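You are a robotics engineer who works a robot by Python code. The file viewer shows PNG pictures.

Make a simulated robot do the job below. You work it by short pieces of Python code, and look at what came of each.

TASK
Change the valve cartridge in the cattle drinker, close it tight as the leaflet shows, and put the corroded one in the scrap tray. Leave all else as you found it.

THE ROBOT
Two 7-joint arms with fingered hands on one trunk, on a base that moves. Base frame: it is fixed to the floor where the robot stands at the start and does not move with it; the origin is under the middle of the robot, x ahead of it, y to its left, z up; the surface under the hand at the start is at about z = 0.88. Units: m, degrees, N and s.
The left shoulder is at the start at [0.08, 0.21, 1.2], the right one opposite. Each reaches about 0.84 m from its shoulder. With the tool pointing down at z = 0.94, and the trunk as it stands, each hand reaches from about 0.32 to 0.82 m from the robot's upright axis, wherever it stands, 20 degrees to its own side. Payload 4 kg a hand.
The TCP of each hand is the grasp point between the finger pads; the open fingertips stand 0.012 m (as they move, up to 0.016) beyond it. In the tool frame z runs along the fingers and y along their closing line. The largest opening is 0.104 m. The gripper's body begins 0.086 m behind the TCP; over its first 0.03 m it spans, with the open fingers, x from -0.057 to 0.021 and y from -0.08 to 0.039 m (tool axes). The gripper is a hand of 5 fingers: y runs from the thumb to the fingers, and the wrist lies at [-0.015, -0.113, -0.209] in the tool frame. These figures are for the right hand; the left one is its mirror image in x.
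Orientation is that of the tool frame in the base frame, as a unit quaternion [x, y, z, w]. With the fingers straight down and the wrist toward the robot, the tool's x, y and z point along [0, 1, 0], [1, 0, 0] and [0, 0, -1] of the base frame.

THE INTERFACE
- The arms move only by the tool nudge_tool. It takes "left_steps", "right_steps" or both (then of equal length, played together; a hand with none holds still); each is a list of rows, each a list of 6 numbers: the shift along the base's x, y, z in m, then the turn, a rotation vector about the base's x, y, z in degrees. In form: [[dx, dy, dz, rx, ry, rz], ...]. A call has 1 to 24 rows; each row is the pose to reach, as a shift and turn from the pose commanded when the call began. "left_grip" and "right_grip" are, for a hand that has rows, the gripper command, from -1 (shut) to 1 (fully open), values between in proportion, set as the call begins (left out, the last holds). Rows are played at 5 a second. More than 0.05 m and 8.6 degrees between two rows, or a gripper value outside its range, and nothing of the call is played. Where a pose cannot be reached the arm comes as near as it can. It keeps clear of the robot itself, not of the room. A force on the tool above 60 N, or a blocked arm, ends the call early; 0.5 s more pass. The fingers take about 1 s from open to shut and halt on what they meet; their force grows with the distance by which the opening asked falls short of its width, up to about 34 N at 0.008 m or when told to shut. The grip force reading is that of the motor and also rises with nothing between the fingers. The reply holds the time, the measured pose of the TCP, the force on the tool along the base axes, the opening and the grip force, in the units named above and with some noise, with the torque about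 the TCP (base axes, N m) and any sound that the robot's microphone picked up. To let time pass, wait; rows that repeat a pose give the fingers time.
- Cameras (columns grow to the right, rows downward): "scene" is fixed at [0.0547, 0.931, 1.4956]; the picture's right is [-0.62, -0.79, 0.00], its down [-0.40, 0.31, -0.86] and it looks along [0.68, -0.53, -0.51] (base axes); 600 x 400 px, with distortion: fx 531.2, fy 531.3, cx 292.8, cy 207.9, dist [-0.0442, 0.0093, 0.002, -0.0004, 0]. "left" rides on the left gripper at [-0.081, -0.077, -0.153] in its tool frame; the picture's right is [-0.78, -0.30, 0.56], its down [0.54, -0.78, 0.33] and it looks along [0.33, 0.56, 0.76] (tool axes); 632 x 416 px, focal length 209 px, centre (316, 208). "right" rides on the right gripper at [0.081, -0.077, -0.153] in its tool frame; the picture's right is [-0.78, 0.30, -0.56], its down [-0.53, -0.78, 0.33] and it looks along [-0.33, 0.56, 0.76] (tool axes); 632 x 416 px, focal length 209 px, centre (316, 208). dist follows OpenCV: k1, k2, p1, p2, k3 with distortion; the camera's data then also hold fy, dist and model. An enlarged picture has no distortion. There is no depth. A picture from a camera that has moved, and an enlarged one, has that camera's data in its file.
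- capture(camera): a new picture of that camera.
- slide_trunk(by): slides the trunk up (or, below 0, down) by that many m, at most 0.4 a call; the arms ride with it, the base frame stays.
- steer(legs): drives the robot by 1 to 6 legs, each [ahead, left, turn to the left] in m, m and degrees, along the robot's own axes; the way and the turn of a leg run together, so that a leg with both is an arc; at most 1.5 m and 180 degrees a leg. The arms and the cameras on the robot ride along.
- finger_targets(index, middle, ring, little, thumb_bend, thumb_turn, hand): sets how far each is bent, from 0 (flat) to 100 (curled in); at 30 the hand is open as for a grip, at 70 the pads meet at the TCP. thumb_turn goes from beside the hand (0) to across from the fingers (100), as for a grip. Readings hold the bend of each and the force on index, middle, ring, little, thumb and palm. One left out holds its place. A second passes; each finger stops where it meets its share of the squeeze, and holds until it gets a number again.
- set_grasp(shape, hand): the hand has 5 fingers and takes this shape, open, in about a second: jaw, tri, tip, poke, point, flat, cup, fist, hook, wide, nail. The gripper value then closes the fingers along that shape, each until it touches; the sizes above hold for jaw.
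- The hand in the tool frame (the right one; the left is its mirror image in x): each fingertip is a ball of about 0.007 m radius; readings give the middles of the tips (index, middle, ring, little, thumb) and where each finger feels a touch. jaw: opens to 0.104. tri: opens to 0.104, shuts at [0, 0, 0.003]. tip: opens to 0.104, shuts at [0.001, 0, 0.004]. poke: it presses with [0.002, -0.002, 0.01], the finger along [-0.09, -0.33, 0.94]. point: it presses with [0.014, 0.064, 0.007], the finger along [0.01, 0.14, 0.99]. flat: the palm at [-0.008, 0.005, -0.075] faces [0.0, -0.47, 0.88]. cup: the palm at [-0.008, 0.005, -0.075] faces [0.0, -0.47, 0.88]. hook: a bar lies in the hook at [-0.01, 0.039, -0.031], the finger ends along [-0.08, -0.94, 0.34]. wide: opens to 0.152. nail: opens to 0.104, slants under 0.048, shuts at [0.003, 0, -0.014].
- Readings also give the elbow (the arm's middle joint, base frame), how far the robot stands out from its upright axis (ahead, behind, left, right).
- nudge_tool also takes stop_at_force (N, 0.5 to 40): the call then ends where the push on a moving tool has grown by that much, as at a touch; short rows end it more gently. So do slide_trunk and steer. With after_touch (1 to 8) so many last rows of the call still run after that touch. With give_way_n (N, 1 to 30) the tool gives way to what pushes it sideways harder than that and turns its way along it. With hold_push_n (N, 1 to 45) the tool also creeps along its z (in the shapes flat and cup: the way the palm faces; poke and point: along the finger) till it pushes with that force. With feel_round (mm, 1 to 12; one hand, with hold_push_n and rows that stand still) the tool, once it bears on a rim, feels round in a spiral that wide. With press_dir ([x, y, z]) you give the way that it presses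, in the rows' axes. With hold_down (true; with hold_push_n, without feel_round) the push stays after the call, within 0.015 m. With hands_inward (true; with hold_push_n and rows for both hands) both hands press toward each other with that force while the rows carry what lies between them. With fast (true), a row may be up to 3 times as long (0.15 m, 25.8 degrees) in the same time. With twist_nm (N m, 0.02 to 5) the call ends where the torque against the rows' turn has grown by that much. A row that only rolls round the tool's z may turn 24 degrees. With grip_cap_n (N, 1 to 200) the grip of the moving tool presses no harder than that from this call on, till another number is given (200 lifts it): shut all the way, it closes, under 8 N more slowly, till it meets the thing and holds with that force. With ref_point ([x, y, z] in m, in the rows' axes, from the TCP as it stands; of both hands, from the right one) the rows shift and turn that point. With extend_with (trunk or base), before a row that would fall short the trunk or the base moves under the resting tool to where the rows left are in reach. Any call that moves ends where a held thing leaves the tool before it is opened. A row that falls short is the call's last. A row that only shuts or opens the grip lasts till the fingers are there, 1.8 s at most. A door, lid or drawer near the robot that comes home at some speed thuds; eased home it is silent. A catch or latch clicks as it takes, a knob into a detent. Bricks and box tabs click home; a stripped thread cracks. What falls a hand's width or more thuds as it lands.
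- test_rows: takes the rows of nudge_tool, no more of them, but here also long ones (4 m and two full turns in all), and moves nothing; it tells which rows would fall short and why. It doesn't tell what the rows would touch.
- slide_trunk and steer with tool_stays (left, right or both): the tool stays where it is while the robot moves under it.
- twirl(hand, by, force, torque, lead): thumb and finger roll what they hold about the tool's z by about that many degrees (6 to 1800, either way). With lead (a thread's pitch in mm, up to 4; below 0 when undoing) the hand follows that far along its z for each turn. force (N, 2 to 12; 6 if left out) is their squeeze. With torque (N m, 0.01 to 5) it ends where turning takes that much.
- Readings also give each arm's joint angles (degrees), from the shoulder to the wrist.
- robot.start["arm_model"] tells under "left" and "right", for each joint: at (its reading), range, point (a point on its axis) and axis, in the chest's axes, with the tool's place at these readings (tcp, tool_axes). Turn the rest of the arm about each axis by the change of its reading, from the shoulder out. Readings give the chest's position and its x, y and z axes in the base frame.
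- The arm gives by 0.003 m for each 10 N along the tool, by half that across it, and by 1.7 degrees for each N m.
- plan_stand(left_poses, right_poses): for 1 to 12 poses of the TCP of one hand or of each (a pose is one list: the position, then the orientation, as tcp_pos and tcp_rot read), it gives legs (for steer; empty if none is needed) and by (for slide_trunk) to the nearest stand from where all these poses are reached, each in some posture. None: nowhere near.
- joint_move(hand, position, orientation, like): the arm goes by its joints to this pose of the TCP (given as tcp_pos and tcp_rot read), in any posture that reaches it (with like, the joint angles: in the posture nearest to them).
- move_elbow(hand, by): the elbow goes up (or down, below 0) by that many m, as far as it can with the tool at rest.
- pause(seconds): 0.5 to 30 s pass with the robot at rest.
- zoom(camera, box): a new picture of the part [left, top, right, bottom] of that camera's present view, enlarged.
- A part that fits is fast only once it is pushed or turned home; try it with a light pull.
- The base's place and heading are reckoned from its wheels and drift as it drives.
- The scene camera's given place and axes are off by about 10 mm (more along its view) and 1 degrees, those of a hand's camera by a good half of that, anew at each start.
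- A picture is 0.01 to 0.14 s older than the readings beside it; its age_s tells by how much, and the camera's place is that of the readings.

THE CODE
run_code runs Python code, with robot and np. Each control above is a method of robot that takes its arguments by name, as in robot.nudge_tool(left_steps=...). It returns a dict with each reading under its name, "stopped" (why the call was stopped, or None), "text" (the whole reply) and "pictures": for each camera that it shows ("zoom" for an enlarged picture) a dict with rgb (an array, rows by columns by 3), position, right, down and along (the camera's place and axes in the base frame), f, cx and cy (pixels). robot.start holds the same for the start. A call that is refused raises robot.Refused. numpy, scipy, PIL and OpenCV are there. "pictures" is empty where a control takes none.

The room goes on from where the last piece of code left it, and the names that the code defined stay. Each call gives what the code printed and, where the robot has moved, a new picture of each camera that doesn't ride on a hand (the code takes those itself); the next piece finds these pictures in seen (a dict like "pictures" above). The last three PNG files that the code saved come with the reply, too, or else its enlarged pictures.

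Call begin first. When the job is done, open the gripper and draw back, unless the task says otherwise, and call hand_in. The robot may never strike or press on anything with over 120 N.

Request:
begin()

```text
The code runs in /workdir/runs/start0.
t: 0.0
left_tcp_pos: [0.3914, 0.4461, 1.1283]
left_tcp_rot: [0.707, 0.707, -0.001, 0.0]
left_ft_force: [0.5, 0.8, -0.4]
left_ft_torque: [0.01, -0.01, 0.0]
left_gripper_width: 0.1038
left_grasp_force: 0.1
left_shape: jaw
left_bend: [30.0, 30.0, 30.0, 30.0, 30.0, 97.0]
left_finger forces: [0.1, 0.1, 0.0, 0.1, 0.1, 0.0]
left_fingertips: [[-0.0062, 0.0579, 0.0028], [0.0109, 0.0589, 0.0037], [0.0277, 0.0603, 0.0001], [0.0429, 0.0574, -0.0191], [0.0001, -0.059, 0.0017]]
left_joint angles: [74.7, 67.8, -27.0, 102.3, 66.1, -115.4, -0.7]
left_elbow: [0.1421, 0.4735, 1.0697]
right_tcp_pos: [0.491, 0.0632, 1.2303]
right_tcp_rot: [0.707, 0.707, -0.001, 0.0]
right_ft_force: [-0.5, 0.3, 0.3]
right_ft_torque: [-0.01, -0.02, 0.0]
right_gripper_width: 0.1038
right_grasp_force: 0.1
right_shape: jaw
right_bend: [30.0, 30.0, 30.0, 30.0, 30.0, 97.0]
right_finger forces: [0.0, 0.1, 0.0, 0.0, 0.0, 0.0]
right_fingertips: [[0.0065, 0.0583, 0.0031], [-0.0111, 0.0593, 0.0049], [-0.0281, 0.0584, 0.0001], [-0.0424, 0.0571, -0.0191], [-0.0003, -0.0595, 0.0023]]
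right_joint angles: [-55.1, 87.8, 20.4, 73.0, -54.6, -115.4, 4.9]
right_elbow: [0.2448, 0.0406, 1.1702]
trunk travel left (down, up): [-0.575, 0.265]
robot x, y, heading: [0.0029, 0.0001, 0.0]
stands out: [0.567, 0.27, 0.543, 0.297]
chest position: [0.0028, 0.0028, 1.2006]
chest axes: [[1.0, 0.0, -0.0022], [0.0, 1.0, -0.0021], [0.0022, 0.0021, 1.0]]
at 0 s; pictures: scene
```

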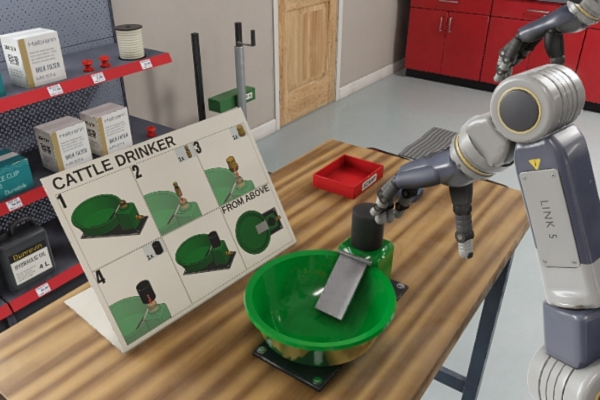

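```python
from PIL import Image
import numpy as np
def save(p,name,scale=1):
    im=Image.fromarray(np.asarray(p['rgb']).astype('uint8'))
    if scale!=1: im=im.resize((int(im.width*scale),int(im.height*scale)),Image.LANCZOS)
    im.save(name)
r=robot.zoom(camera='scene',box=[30,100,310,360]); save(r['pictures']['zoom'],'a.png'); print(r['pictures']['zoom']['rgb'].shape)
r=robot.capture(camera='left'); save(r['pictures']['left'],'b.png',1.5)
r=robot.capture(camera='right'); save(r['pictures']['right'],'c.png',1.5)
print(r['text'])
print(robot.start.keys())
print(robot.start['arm_model'])
```

```text
(396, 600, 3)
taken
dict_keys(['stopped', 'text', 't', 'left_tcp_pos', 'left_tcp_rot', 'left_ft_force', 'left_ft_torque', 'left_gripper_width', 'left_grasp_force', 'left_shape', 'left_bend', 'left_finger forces', 'left_fingertips', 'left_joint angles', 'left_elbow', 'right_tcp_pos', 'right_tcp_rot', 'right_ft_force', 'right_ft_torque', 'right_gripper_width', 'right_grasp_force', 'right_shape', 'right_bend', 'right_finger forces', 'right_fingertips', 'right_joint angles', 'right_elbow', 'trunk travel left (down, up)', 'robot x, y, heading', 'stands out', 'chest position', 'chest axes', 'pictures', 'arm_model'])
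{'left': {'at': [74.73, 67.81, -27.01, 102.33, 66.1, -115.38, -0.67], 'range': [[-107.0, 107.0], [-66.0, 124.0], [-147.0, 147.0], [2.0, 147.0], [-164.0, 164.0], [-115.0, 115.0], [-172.0, 172.0]], 'point': [[0.0772, 0.2074, 0.0707], [0.0774, 0.2075, 0.0007], [0.0994, 0.288, -0.0331], [0.1403, 0.4716, -0.1284], [0.1775, 0.4541, -0.0394], [0.2715, 0.4557, 0.1416], [0.3138, 0.4558, 0.0859]], 'axis': [[-0.0022, -0.0021, 1.0], [0.9647, -0.2633, 0.0015], [-0.2446, -0.894, 0.3754], [0.8152, -0.3993, -0.4196], [-0.4607, -0.0078, -0.8875], [0.0093, -0.9999, 0.004], [-0.6044, -0.0025, 0.7967]], 'slides': [False, False, False, False, False, False, False], 'tcp': [0.3856, 0.4413, -0.0673], 'tool_axes': [[0.0001, 1.0, 0.0032], [1.0, -0.0001, 0.0032], [0.0032, 0.0032, -1.0]]}, 'right': {'at': [-55.1, 87.83, 20.38, 73.03, -54.58, -115.41, 4.91], 'range': [[-107.0, 107.0], [-66.0, 124.0], [-147.0, 147.0], [2.0, 147.0], [-164.0, 164.0], [-115.0, 115.0], [-172.0, 172.0]], 'point': [[0.0772, -0.2126, 0.0698], [0.0774, -0.2125, -0.0002], [0.1289, -0.1387, -0.0033], [0.2429, 0.0368, -0.0294], [0.2776, 0.0273, 0.0618], [0.371, 0.0426, 0.2425], [0.4133, 0.0427, 0.1868]], 'axis': [[0.0022, 0.0021, -1.0], [0.8201, -0.5722, 0.0006], [0.5718, 0.8196, -0.035], [0.762, -0.5465, -0.3474], [0.4575, 0.0747, 0.8861], [0.0682, -0.9965, 0.0488], [0.6045, 0.0024, -0.7966]], 'slides': [False, False, False, False, False, False, False], 'tcp': [0.4851, 0.0582, 0.0337], 'tool_axes': [[0.0, 1.0, 0.003], [1.0, 0.0, 0.0033], [0.0033, 0.003, -1.0]]}}
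at 0 s; pictures: a.png, b.png, c.png
```

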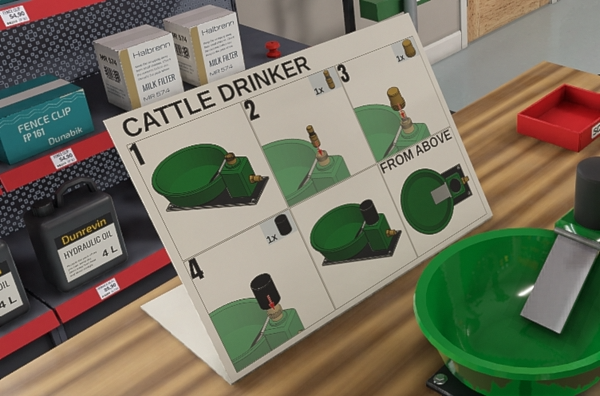

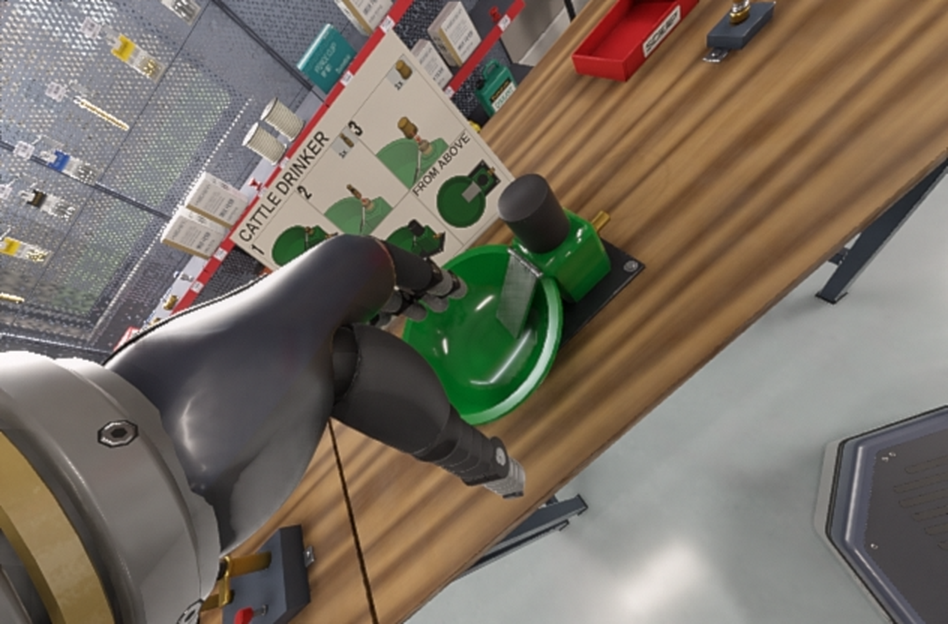

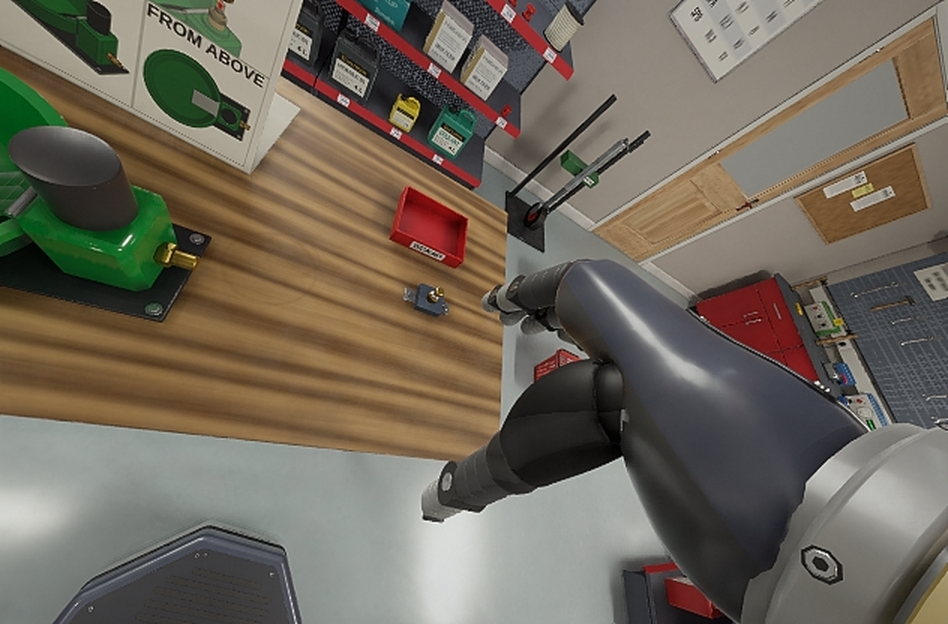

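```python
def zoom(cam,box,name,scale=1.6):
    r=robot.zoom(camera=cam,box=box); p=r['pictures']['zoom']; save(p,name,scale); return p
zoom('scene',[45,165,165,245],'a.png')
zoom('scene',[125,120,265,235],'b.png')
zoom('scene',[85,225,245,340],'c.png')
```

```text
at 0 s; pictures: a.png, b.png, c.png
```

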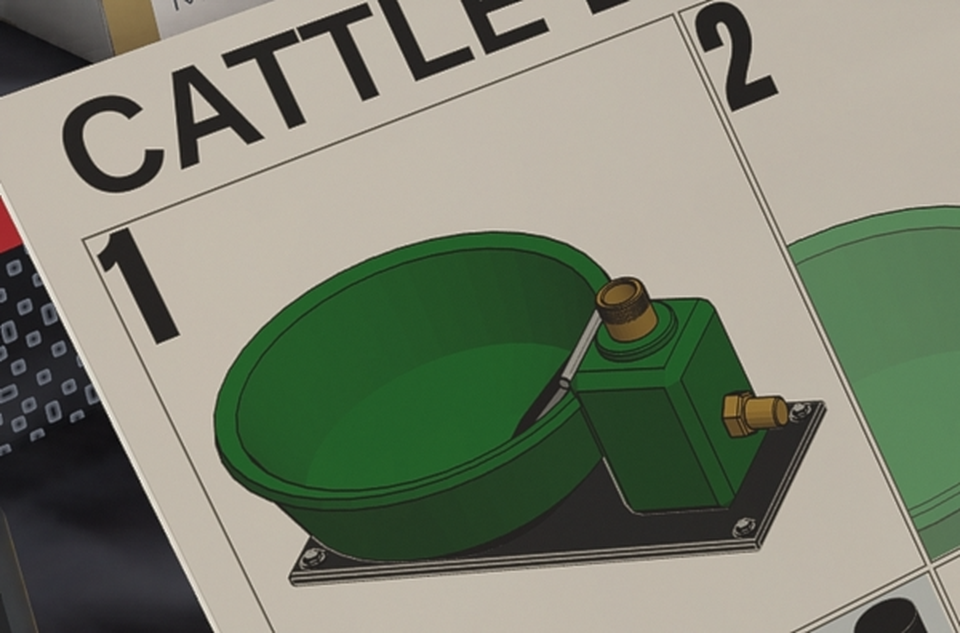

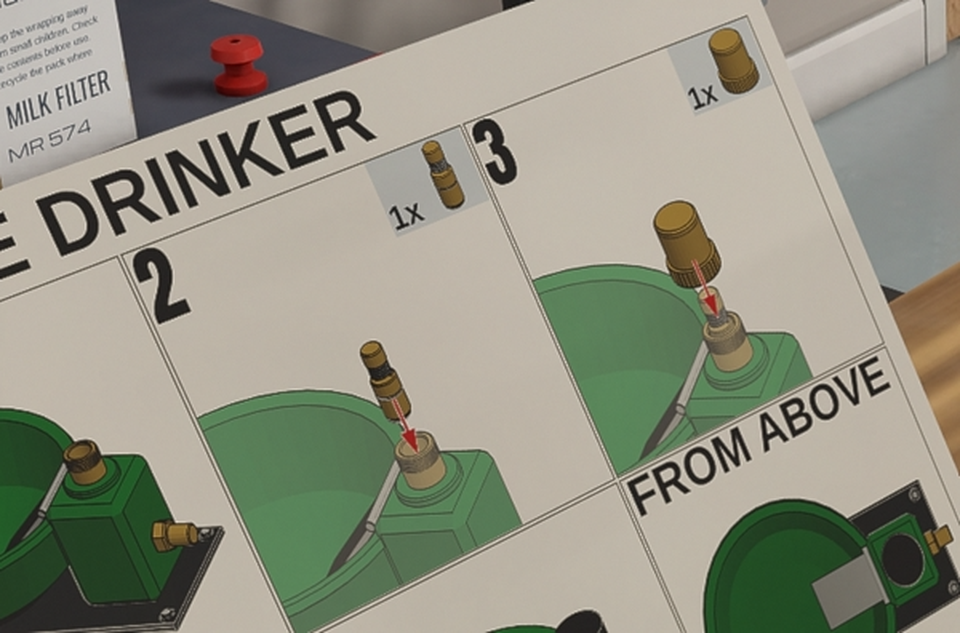

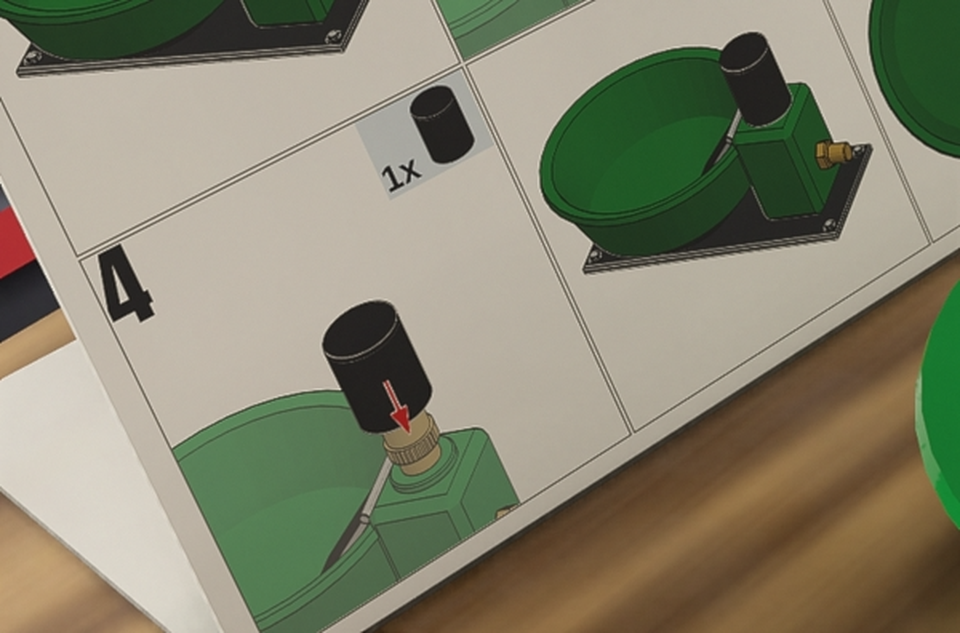

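```python
zoom('left',[110,320,250,416],'a.png')
zoom('right',[240,110,340,230],'b.png')
zoom('right',[0,70,160,220],'c.png')
```

```text
at 0 s; pictures: a.png, b.png, c.png
```

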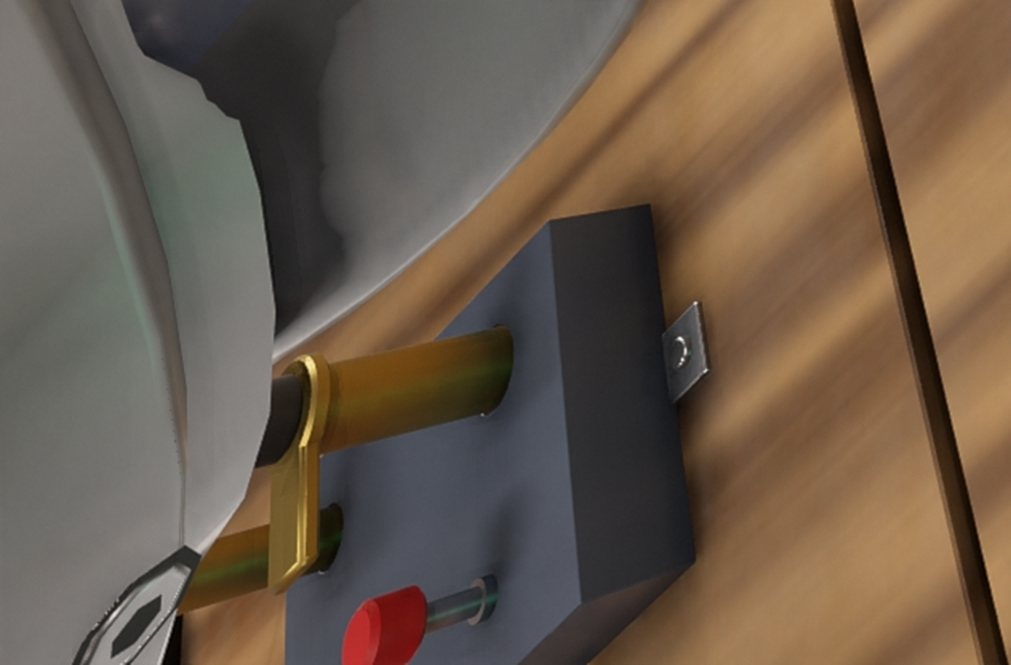

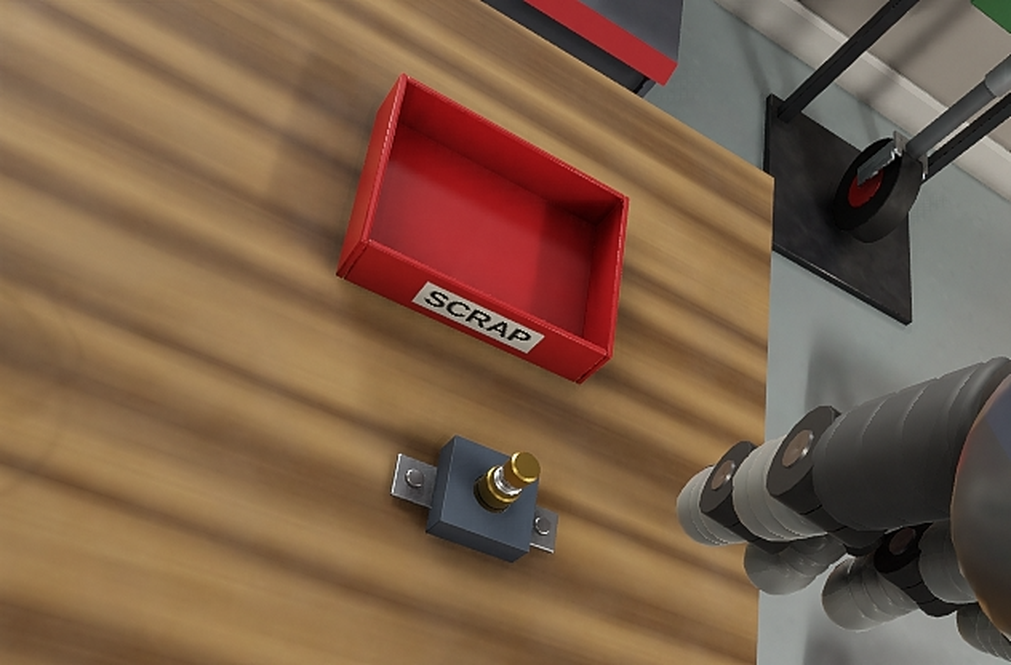

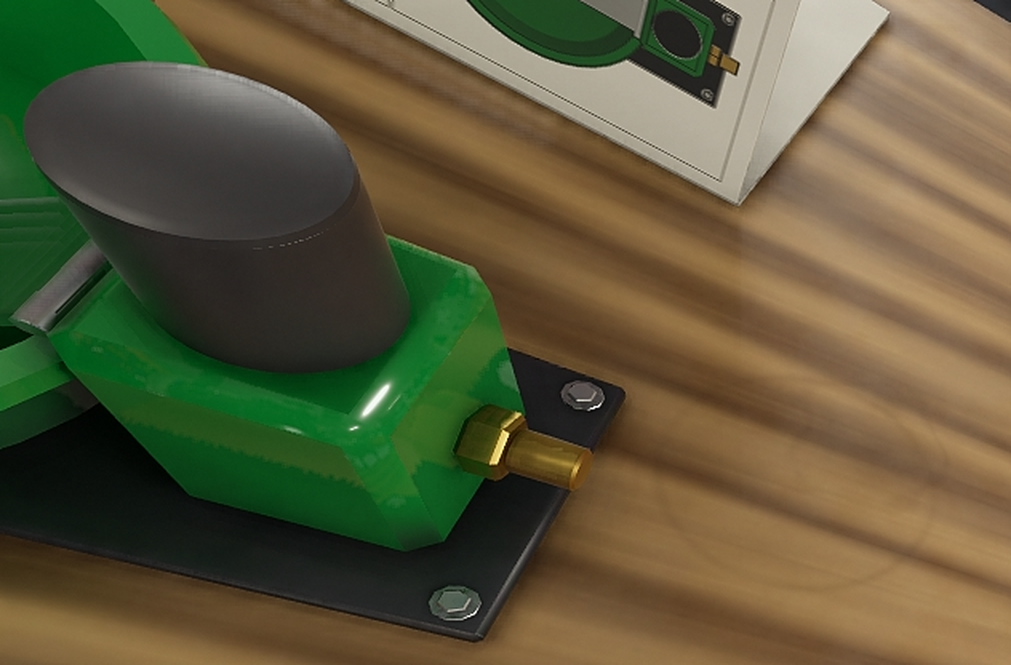

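```python
import cv2
from scipy.spatial.transform import Rotation as Rot
def ray(p,u,v):
    fx=p['f']; fy=p.get('fy',fx)
    x=(u-p['cx'])/fx; y=(v-p['cy'])/fy
    if p.get('dist') is not None:
        K=np.array([[fx,0,p['cx']],[0,fy,p['cy']],[0,0,1.]])
        x,y=cv2.undistortPoints(np.array([[[u,v]]],float),K,np.array(p['dist'],float))[0,0]
    d=np.array(p['along'])+x*np.array(p['right'])+y*np.array(p['down'])
    return np.array(p['position'],float),d/np.linalg.norm(d)
def onz(p,u,v,z):
    o,d=ray(p,u,v); return o+d*(z-o[2])/d[2]
def tri(rays):
    A=np.zeros((3,3));b=np.zeros(3)
    for o,d in rays:
        M=np.eye(3)-np.outer(d,d);A+=M;b+=M@o
    x=np.linalg.solve(A,b)
    return x,[round(float(np.linalg.norm(np.cross(x-o,d))),4) for o,d in rays]
def proj(p,X):
    q=np.array(X)-np.array(p['position'])
    z=q@np.array(p['along'])
    x=q@np.array(p['right'])/z; y=q@np.array(p['down'])/z
    if p.get('dist') is not None:
        k1,k2,p1,p2,k3=p['dist']; r2=x*x+y*y; s=1+k1*r2+k2*r2*r2+k3*r2**3
        x,y=x*s+2*p1*x*y+p2*(r2+2*x*x),y*s+p1*(r2+2*y*y)+2*p2*x*y
    return np.array([p['cx']+p['f']*x,p['cy']+p.get('fy',p['f'])*y])
np.set_printoptions(precision=4,suppress=True,linewidth=150)
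L0=robot.capture(camera='left')['pictures']['left']
R0=robot.capture(camera='right')['pictures']['right']
S0=robot.capture(camera='scene')['pictures']['scene']
for p in (L0,R0,S0): print({k:v for k,v in p.items() if k!='rgb'})
zl=zoom('left',[320,100,440,230],'a.png',1)
zr=zoom('right',[0,70,160,220],'b.png',1)
zs=zoom('scene',[320,185,420,305],'c.png',1)
for p in (zl,zr,zs): print({k:v for k,v in p.items() if k!='rgb'})
```

```text
{'position': array([0.3135, 0.3651, 1.282 ]), 'right': array([-0.2974, -0.7772, -0.5545]), 'down': array([-0.7774,  0.5343, -0.332 ]), 'along': array([ 0.5544,  0.3323, -0.7631]), 'f': 209.2, 'cx': 316.0, 'cy': 208.0, 'age_s': 0.043}
{'position': array([0.4133, 0.1443, 1.384 ]), 'right': array([ 0.2957, -0.7755,  0.5578]), 'down': array([-0.7784, -0.5341, -0.3299]), 'along': array([ 0.5538, -0.3367, -0.7615]), 'f': 209.2, 'cx': 316.0, 'cy': 208.0, 'age_s': 0.027}
{'position': array([0.0547, 0.931 , 1.4956]), 'right': array([-0.6152, -0.7884,  0.    ]), 'down': array([-0.3986,  0.311 , -0.8628]), 'along': array([ 0.6802, -0.5307, -0.5056]), 'f': 531.2, 'cx': 292.8, 'cy': 207.9, 'fy': 531.3, 'dist': array([-0.0442,  0.0093,  0.002 , -0.0004,  0.    ]), 'model': 'radial', 'age_s': 0.039}
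{'position': array([0.3135, 0.3651, 1.282 ]), 'right': array([-0.2974, -0.7772, -0.5545]), 'down': array([-0.7774,  0.5343, -0.332 ]), 'along': array([ 0.5544,  0.3323, -0.7631]), 'f': 669.4, 'cx': 111.2, 'cy': 345.6, 'age_s': 0.043}
{'position': array([0.4133, 0.1443, 1.384 ]), 'right': array([ 0.2957, -0.7755,  0.5578]), 'down': array([-0.7784, -0.5341, -0.3299]), 'along': array([ 0.5538, -0.3367, -0.7615]), 'f': 580.1, 'cx': 876.4, 'cy': 382.7, 'age_s': 0.027}
{'position': array([0.0547, 0.931 , 1.4956]), 'right': array([-0.6152, -0.7884,  0.    ]), 'down': array([-0.3986,  0.311 , -0.8628]), 'along': array([ 0.6802, -0.5307, -0.5056]), 'f': 1746.5, 'cx': 45.4, 'cy': 75.5, 'age_s': 0.039}
at 0 s; pictures: a.png, b.png, c.png
```

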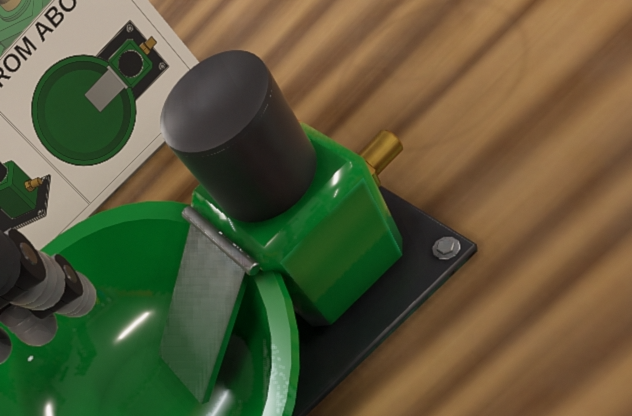

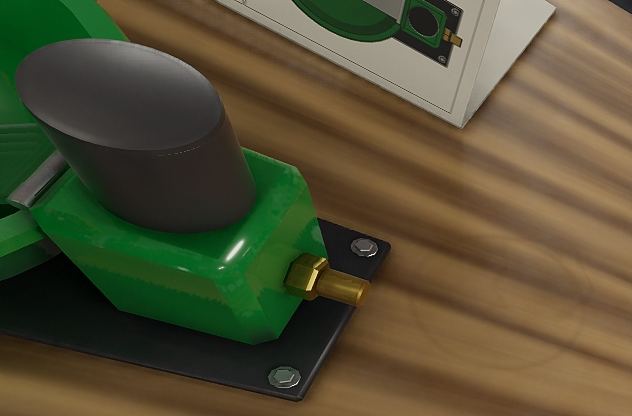

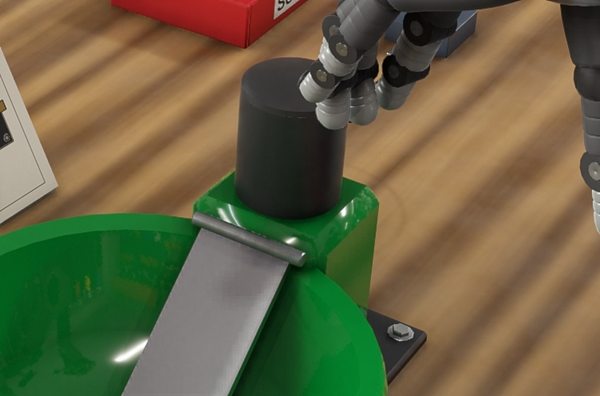

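```python
print('hood top',tri([ray(zl,216,101),ray(zr,120,95),ray(zs,294,85)]))
print('bolt',tri([ray(zl,446,247),ray(zr,284,377),ray(zs,400,331)]))
print('corner',tri([ray(zl,477,247),ray(zr,299,399),ray(zs,426,335)]))
for (u,v) in [(17,85),(222,100),(110,40),(130,151)]: print(onz(zr,u,v,1.07))
zl2=zoom('left',[370,0,540,80],'a.png',1.5)
zr2=zoom('right',[240,110,340,230],'b.png',1)
zs2=zoom('scene',[300,140,420,220],'c.png',1)
```

```text
hood top (array([0.5568, 0.3758, 1.0566]), [0.006, 0.0064, 0.0068])
bolt (array([0.5168, 0.3157, 0.8957]), [0.0033, 0.008, 0.0097])
corner (array([0.5092, 0.3024, 0.8912]), [0.0033, 0.0076, 0.0097])
[0.5273 0.3847 1.07  ]
[0.5664 0.3481 1.07  ]
[0.5634 0.386  1.07  ]
[0.5261 0.3481 1.07  ]
at 0 s; pictures: a.png, b.png, c.png
```

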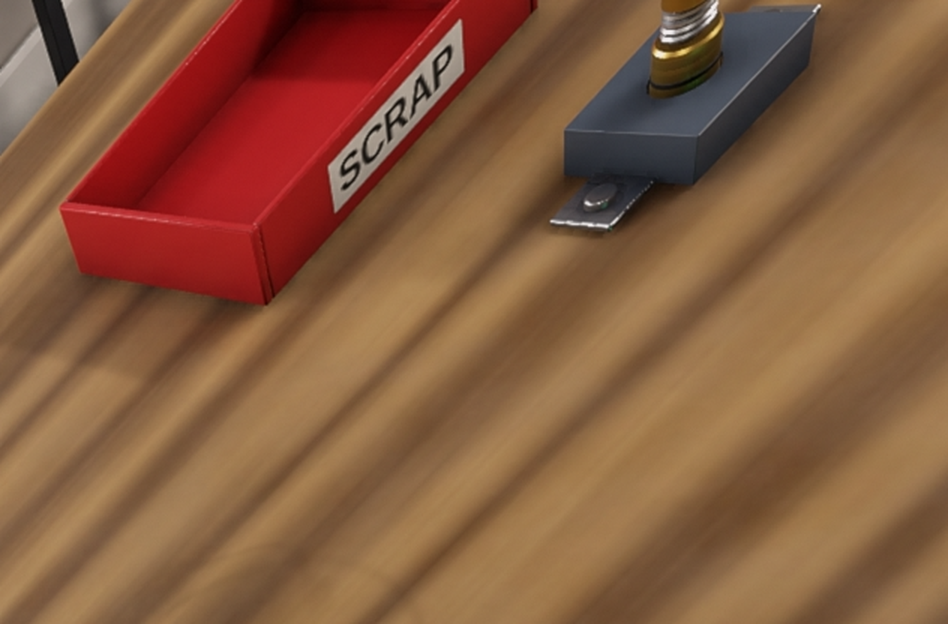

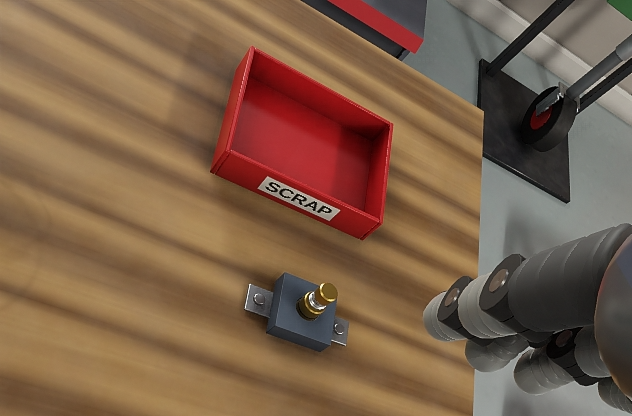

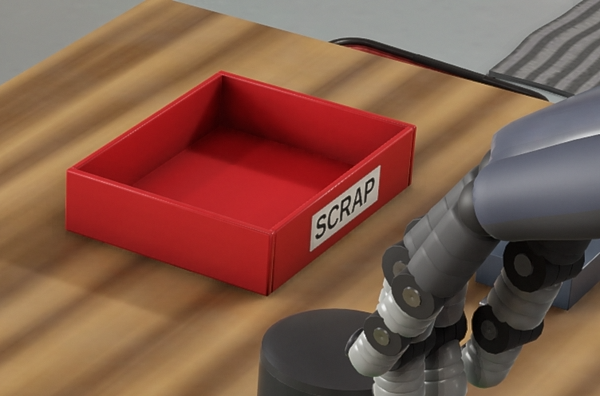

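```python
print('tray near-left bottom',tri([ray(zl2,268/1.5,304/1.5),ray(zr2,211,172),ray(zs2,268,294)]))
print('tray near-left top',tri([ray(zl2,258/1.5,226/1.5),ray(zr2,229,149),ray(zs2,272,233)]))
print('tray far-left top',tri([ray(zl2,61/1.5,207/1.5),ray(zr2,252,47),ray(zs2,67,170)]))
for uv in [(229,149),(252,47),(393,123),(382,223)]: print(onz(zr2,*uv,0.915))
print('holder bolt',tri([ray(zl2,597/1.5,197/1.5),ray(zr2,259,298)]))
print('holder top corner',tri([ray(zl2,697/1.5,137/1.5),ray(zr2,266,332)]))
print('holder top corner2',tri([ray(zl2,565/1.5,131/1.5),ray(zr2,285,272)]))
print('cart base',onz(zr2,310,309,0.905), 'top',onz(zr2,328,291,0.945))
for uv in [(0,275),(150,290),(330,305),(337,210),(337,140)]: print('edge',onz(R0,*uv,0.88))
for uv in [(165,115),(202,70)]: print('leaflet',onz(R0,*uv,0.88))
print('leaflet s',onz(S0,295,243,0.88),onz(S0,124,351,0.88))
```

```text
tray near-left bottom (array([0.8211, 0.1416, 0.8741]), [0.0036, 0.0066, 0.0087])
tray near-left top (array([0.8243, 0.1392, 0.9064]), [0.0048, 0.0054, 0.0076])
tray far-left top (array([0.9392, 0.1718, 0.9038]), [0.0036, 0.0057, 0.0068])
[0.8102 0.1403 0.915 ]
[0.9189 0.1717 0.915 ]
[0.9576 0.0306 0.915 ]
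[ 0.8451 -0.0008  0.915 ]
holder bolt (array([0.729 , 0.0588, 0.886 ]), [0.0023, 0.0023])
holder top corner (array([0.6958, 0.0471, 0.9079]), [0.0051, 0.0051])
holder top corner2 (array([0.7563, 0.0521, 0.8969]), [0.0018, 0.0018])
cart base [0.7326 0.0211 0.905 ] top [0.7286 0.025  0.945 ]
edge [0.3714 0.3399 0.88  ]
edge [0.4186 0.1705 0.88  ]
edge [ 0.5355 -0.2213  0.88  ]
edge [ 0.823  -0.1542  0.88  ]
edge [ 1.118  -0.0587  0.88  ]
leaflet [0.7533 0.3724 0.88  ]
leaflet [0.952  0.4048 0.88  ]
leaflet s [0.7674 0.3692 0.88  ] [0.6952 0.769  0.88  ]
at 0 s; pictures: none, as the robot has not moved
```

```python
print('legs',onz(L0,555,197,0),onz(L0,385,333,0))
print('base',[onz(L0,u,v,0.25) for u,v in [(552,297),(545,350),(600,416),(632,275)]])
print('base',[onz(R0,u,v,0.25) for u,v in [(140,347),(190,365),(50,395)]])
print('block',onz(L0,200,352,0.88),onz(L0,206,400,0.88))
def Rdown(yaw):
    # fingers down, wrist toward the robot when yaw=0; yaw about base z
    return Rot.from_euler('z',yaw,degrees=True)*Rot.from_matrix(np.array([[0,1,0],[1,0,0],[0,0,-1.]]).T)
def pose(p,yaw): return list(map(float,p))+list(map(float,Rdown(yaw).as_quat()))
r=robot.plan_stand(right_poses=[pose([0.555,0.376,1.03],50),pose([0.555,0.376,1.15],50),pose([0.73,0.02,0.93],16),pose([0.87,0.08,0.93],16)])
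print(r)
```

```text
legs [ 0.551  -0.1775  0.    ] [0.3043 0.8078 0.    ]
base [array([0.2381, 0.1512, 0.25  ]), array([0.1202, 0.2643, 0.25  ]), array([-0.0344,  0.258 ,  0.25  ]), array([ 0.2266, -0.0403,  0.25  ])]
base [array([0.2474, 0.1137, 0.25  ]), array([ 0.2375, -0.0837,  0.25  ]), array([0.0806, 0.2547, 0.25  ])]
block [0.4217 1.0297 0.88  ] [0.3121 1.0028 0.88  ]
{'stopped': None, 'text': 'legs: [[0.225, 0.15, 0.0]]\nby: 0.0', 'legs': [[0.225, 0.15, 0.0]], 'by': 0.0, 'pictures': {}}
at 0 s; pictures: scene
```

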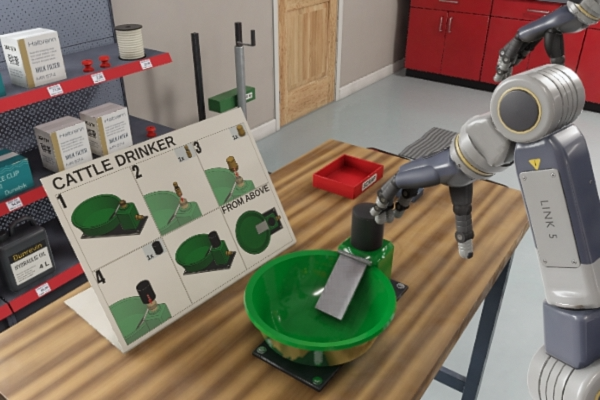

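```python
r=robot.steer(legs=[[0.076,0.158,0],[0,0,16]])
print(r['text'])
st=r
L1=robot.capture(camera='left')['pictures']['left']; save(L1,'a.png',1.5)
R1=robot.capture(camera='right')['pictures']['right']; save(R1,'b.png',1.5)
```

```text
t: 2.9
left_tcp_pos: [0.3282, 0.6937, 1.1292]
left_tcp_rot: [0.603, 0.798, -0.001, 0.0]
left_ft_force: [0.5, 0.4, 1.4]
left_ft_torque: [0.0, 0.01, -0.01]
left_gripper_width: 0.1038
left_grasp_force: 0.0
left_shape: jaw
left_bend: [30.0, 30.0, 30.0, 30.0, 30.0, 97.0]
left_finger forces: [0.1, 0.1, 0.0, 0.0, 0.0, 0.1]
left_fingertips: [[-0.0062, 0.0579, 0.0028], [0.0109, 0.0589, 0.0037], [0.0277, 0.0603, 0.0001], [0.0429, 0.0574, -0.0191], [0.0001, -0.059, 0.0017]]
left_joint angles: [74.7, 67.8, -27.0, 102.3, 66.2, -115.5, -0.6]
left_elbow: [0.0845, 0.653, 1.0707]
right_tcp_pos: [0.5288, 0.3538, 1.2308]
right_tcp_rot: [0.602, 0.798, -0.001, 0.001]
right_ft_force: [-0.6, -0.1, -0.2]
right_ft_torque: [0.0, -0.01, 0.01]
right_gripper_width: 0.1038
right_grasp_force: 0.0
right_shape: jaw
right_bend: [30.0, 30.0, 30.0, 30.0, 30.0, 97.0]
right_finger forces: [0.1, 0.0, 0.0, 0.0, 0.0, 0.0]
right_fingertips: [[0.0065, 0.0583, 0.0031], [-0.0111, 0.0593, 0.0049], [-0.0281, 0.0584, 0.0001], [-0.0424, 0.0571, -0.0191], [-0.0003, -0.0595, 0.0023]]
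right_joint angles: [-55.1, 87.9, 20.3, 72.9, -54.6, -115.5, 4.9]
right_elbow: [0.3007, 0.2636, 1.1681]
trunk travel left (down, up): [-0.575, 0.265]
robot x, y, heading: [0.0741, 0.1588, 16.0]
stands out: [0.566, 0.27, 0.543, 0.297]
chest position: [0.0762, 0.1609, 1.199]
chest axes: [[0.9618, 0.2737, -0.0018], [-0.2737, 0.9618, -0.0022], [0.0011, 0.0026, 1.0]]
at 3 s; pictures: scene, a.png, b.png
```

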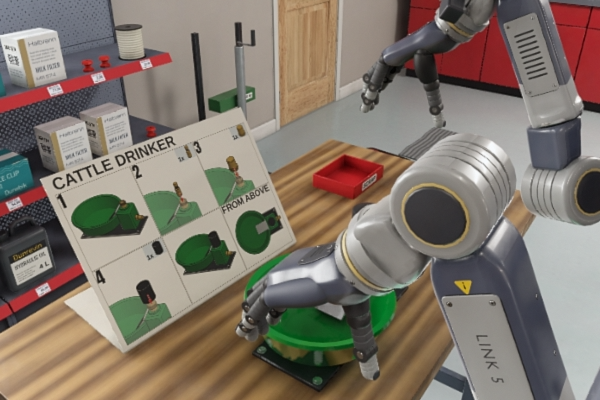

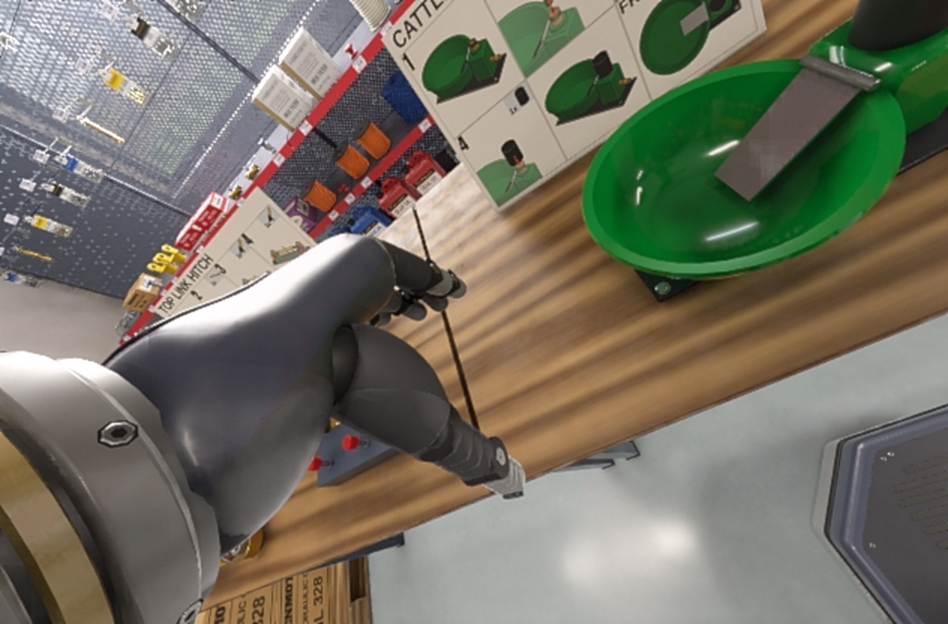

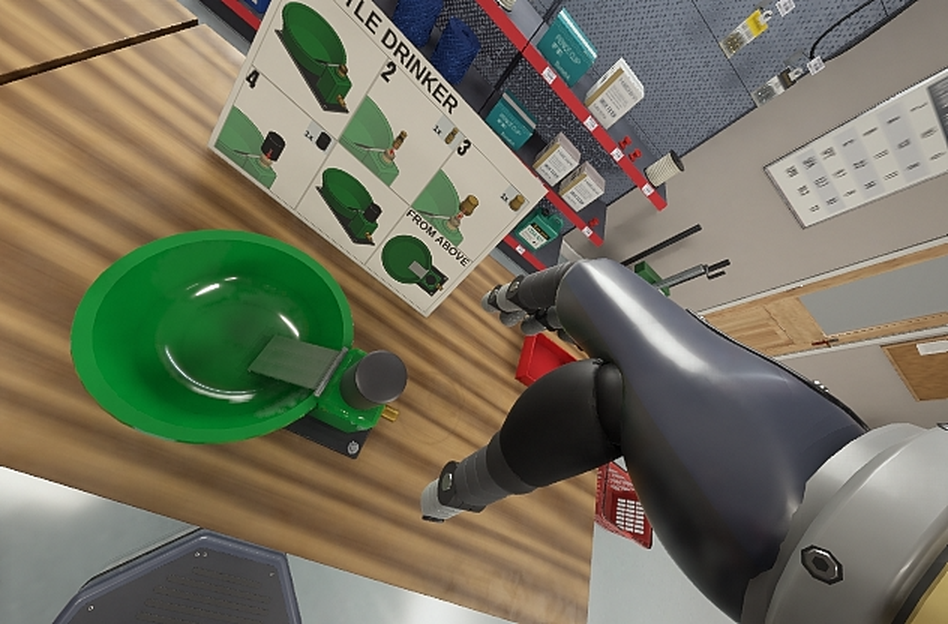

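```python
ST={}
def upd(r):
    for k,v in r.items():
        if k.startswith('left_') or k.startswith('right_') or k in('t','chest position'): ST[k]=v
    return r
upd(st)
def P(h='right'): return np.array(ST[h+'_tcp_pos'],float)
def Q(h='right'): return Rot.from_quat(ST[h+'_tcp_rot'])
def yaw_of(h='right'):
    m=Q(h).as_matrix(); return np.degrees(np.arctan2(m[1,1],m[0,1]))
def show(r,h='right',tips=False):
    upd(r)
    m=Q(h).as_matrix()
    print('t',r.get('t'),'stop:',r.get('stopped'),'| pos',P(h),'yaw %.1f'%yaw_of(h),'z',m[:,2],'F',r[h+'_ft_force'],'T',r[h+'_ft_torque'],'w',r[h+'_gripper_width'],'g',r[h+'_grasp_force'],'ff',r[h+'_finger forces'])
    known=('t:','left_','right_','trunk travel','robot x','stands out','chest ')
    for l in r['text'].split('\n'):
        if not l.startswith(known): print('   >>',l)
    if tips: print('   tips',r[h+'_fingertips'],'bend',r[h+'_bend'],'joints',r[h+'_joint angles'])
    return r
def mkrows(dp,rv,step=0.03,astep=6,nmin=1):
    dp=np.array(dp,float); rv=np.array(rv,float)
    n=int(max(nmin,np.ceil(np.linalg.norm(dp)/step),np.ceil(np.linalg.norm(rv)/astep)))
    return [list(map(float,np.r_[dp*(i+1)/n,rv*(i+1)/n])) for i in range(n)]
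def delta(pos,R,h):
    dp=np.zeros(3) if pos is None else np.array(pos)-P(h)
    rv=np.zeros(3) if R is None else (R*Q(h).inv()).as_rotvec(degrees=True)
    return dp,rv
def rel(dp,rv=(0,0,0),h='right',step=0.03,astep=6,grip=None,hold=0,tips=False,quiet=False,**kw):
    rows=mkrows(dp,rv,step,astep); rows+= [rows[-1]]*hold
    assert len(rows)<=24,len(rows)
    a={h+'_steps':rows}
    if grip is not None: a[h+'_grip']=grip
    r=robot.nudge_tool(**a,**kw)
    if quiet and not r['stopped']: return upd(r)
    return show(r,h,tips)
def go(pos=None,R=None,h='right',**kw):
    dp,rv=delta(pos,R,h); return rel(dp,rv,h,**kw)
def test(pos=None,R=None,h='right'):
    dp,rv=delta(pos,R,h)
    r=robot.test_rows(**{h+'_steps':mkrows(dp,rv,0.05,15)}); print(r['text']); return r
def cap(cam,name=None,scale=1.5):
    p=robot.capture(camera=cam)['pictures'][cam]
    if name: save(p,name,scale)
    return p
def zat(cam,X,half=40,name=None,scale=1.5):
    p=robot.capture(camera=cam)['pictures'][cam]
    u,v=proj(p,X); H,W=p['rgb'].shape[:2]
    hw=half*W/H
    u=min(max(u,hw),W-hw); v=min(max(v,half),H-half)
    z=robot.zoom(camera=cam,box=[int(round(u-hw)),int(round(v-half)),int(round(u+hw)),int(round(v+half))])['pictures']['zoom']
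    if name: save(z,name,scale)
    return z
test([0.14,0.74,1.02],Rdown(55),'left')
test([0.555,0.376,1.15],Rdown(40),'right')
```

```text
every row is in reach
left fingertips at the last pose, as now bent (base frame): [[0.178, 0.782, 1.018], [0.164, 0.793, 1.017], [0.151, 0.803, 1.021], [0.137, 0.809, 1.04], [0.106, 0.69, 1.019]]
every row is in reach
right fingertips at the last pose, as now bent (base frame): [[0.595, 0.415, 1.148], [0.607, 0.403, 1.147], [0.618, 0.39, 1.151], [0.626, 0.377, 1.17], [0.509, 0.336, 1.149]]
at 3 s; pictures: scene
```

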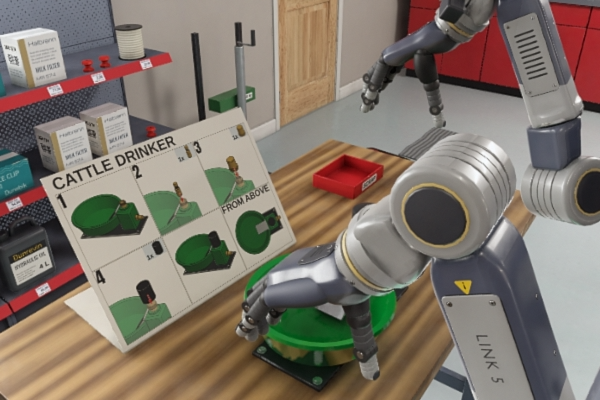

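```python
go([0.14,0.74,1.02],Rdown(55),'left',tips=True)
za=zat('right',[0.555,0.376,1.03],40,'a.png')
go([0.555,0.376,1.13],Rdown(45),tips=True)
zb=zat('right',[0.555,0.376,1.03],50,'b.png')
zc=zat('scene',[0.555,0.376,1.03],40,'c.png')
```

```text
t 5.4 stop: None | pos [0.1402 0.7379 1.0199] yaw 54.8 z [ 0.0038 -0.0012 -1.    ] F [0.8, -0.1, 0.5] T [-0.01, -0.01, 0.0] w 0.1038 g 0.0 ff [0.0, 0.1, 0.1, 0.0, 0.0, 0.0]
   >> left joints allow a turn about the tool's z of: [30.0, -20.0]
   tips [[-0.0062, 0.0579, 0.0028], [0.0109, 0.0589, 0.0037], [0.0277, 0.0603, 0.0001], [0.0429, 0.0574, -0.0191], [0.0001, -0.059, 0.0017]] bend [30.0, 30.0, 30.0, 30.0, 30.0, 97.0] joints [104.5, 41.2, -27.2, 118.0, 44.6, -113.7, -5.5]
t 6.9 stop: None | pos [0.5552 0.3754 1.1304] yaw 44.7 z [ 0.  0. -1.] F [-0.2, 0.2, 0.8] T [-0.01, 0.02, 0.01] w 0.104 g 0.0 ff [0.0, 0.1, 0.1, 0.0, 0.0, 0.1]
   >> right joints allow a turn about the tool's z of: [100.0, -80.0]
   tips [[0.0065, 0.0583, 0.0031], [-0.0111, 0.0593, 0.0049], [-0.0281, 0.0584, 0.0001], [-0.0424, 0.0571, -0.0191], [-0.0003, -0.0595, 0.0023]] bend [30.0, 30.0, 30.0, 30.0, 30.0, 97.0] joints [-58.5, 77.9, 40.7, 80.4, -42.5, -101.3, -24.1]
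at 7 s; pictures: scene, a.png, b.png, c.png
```

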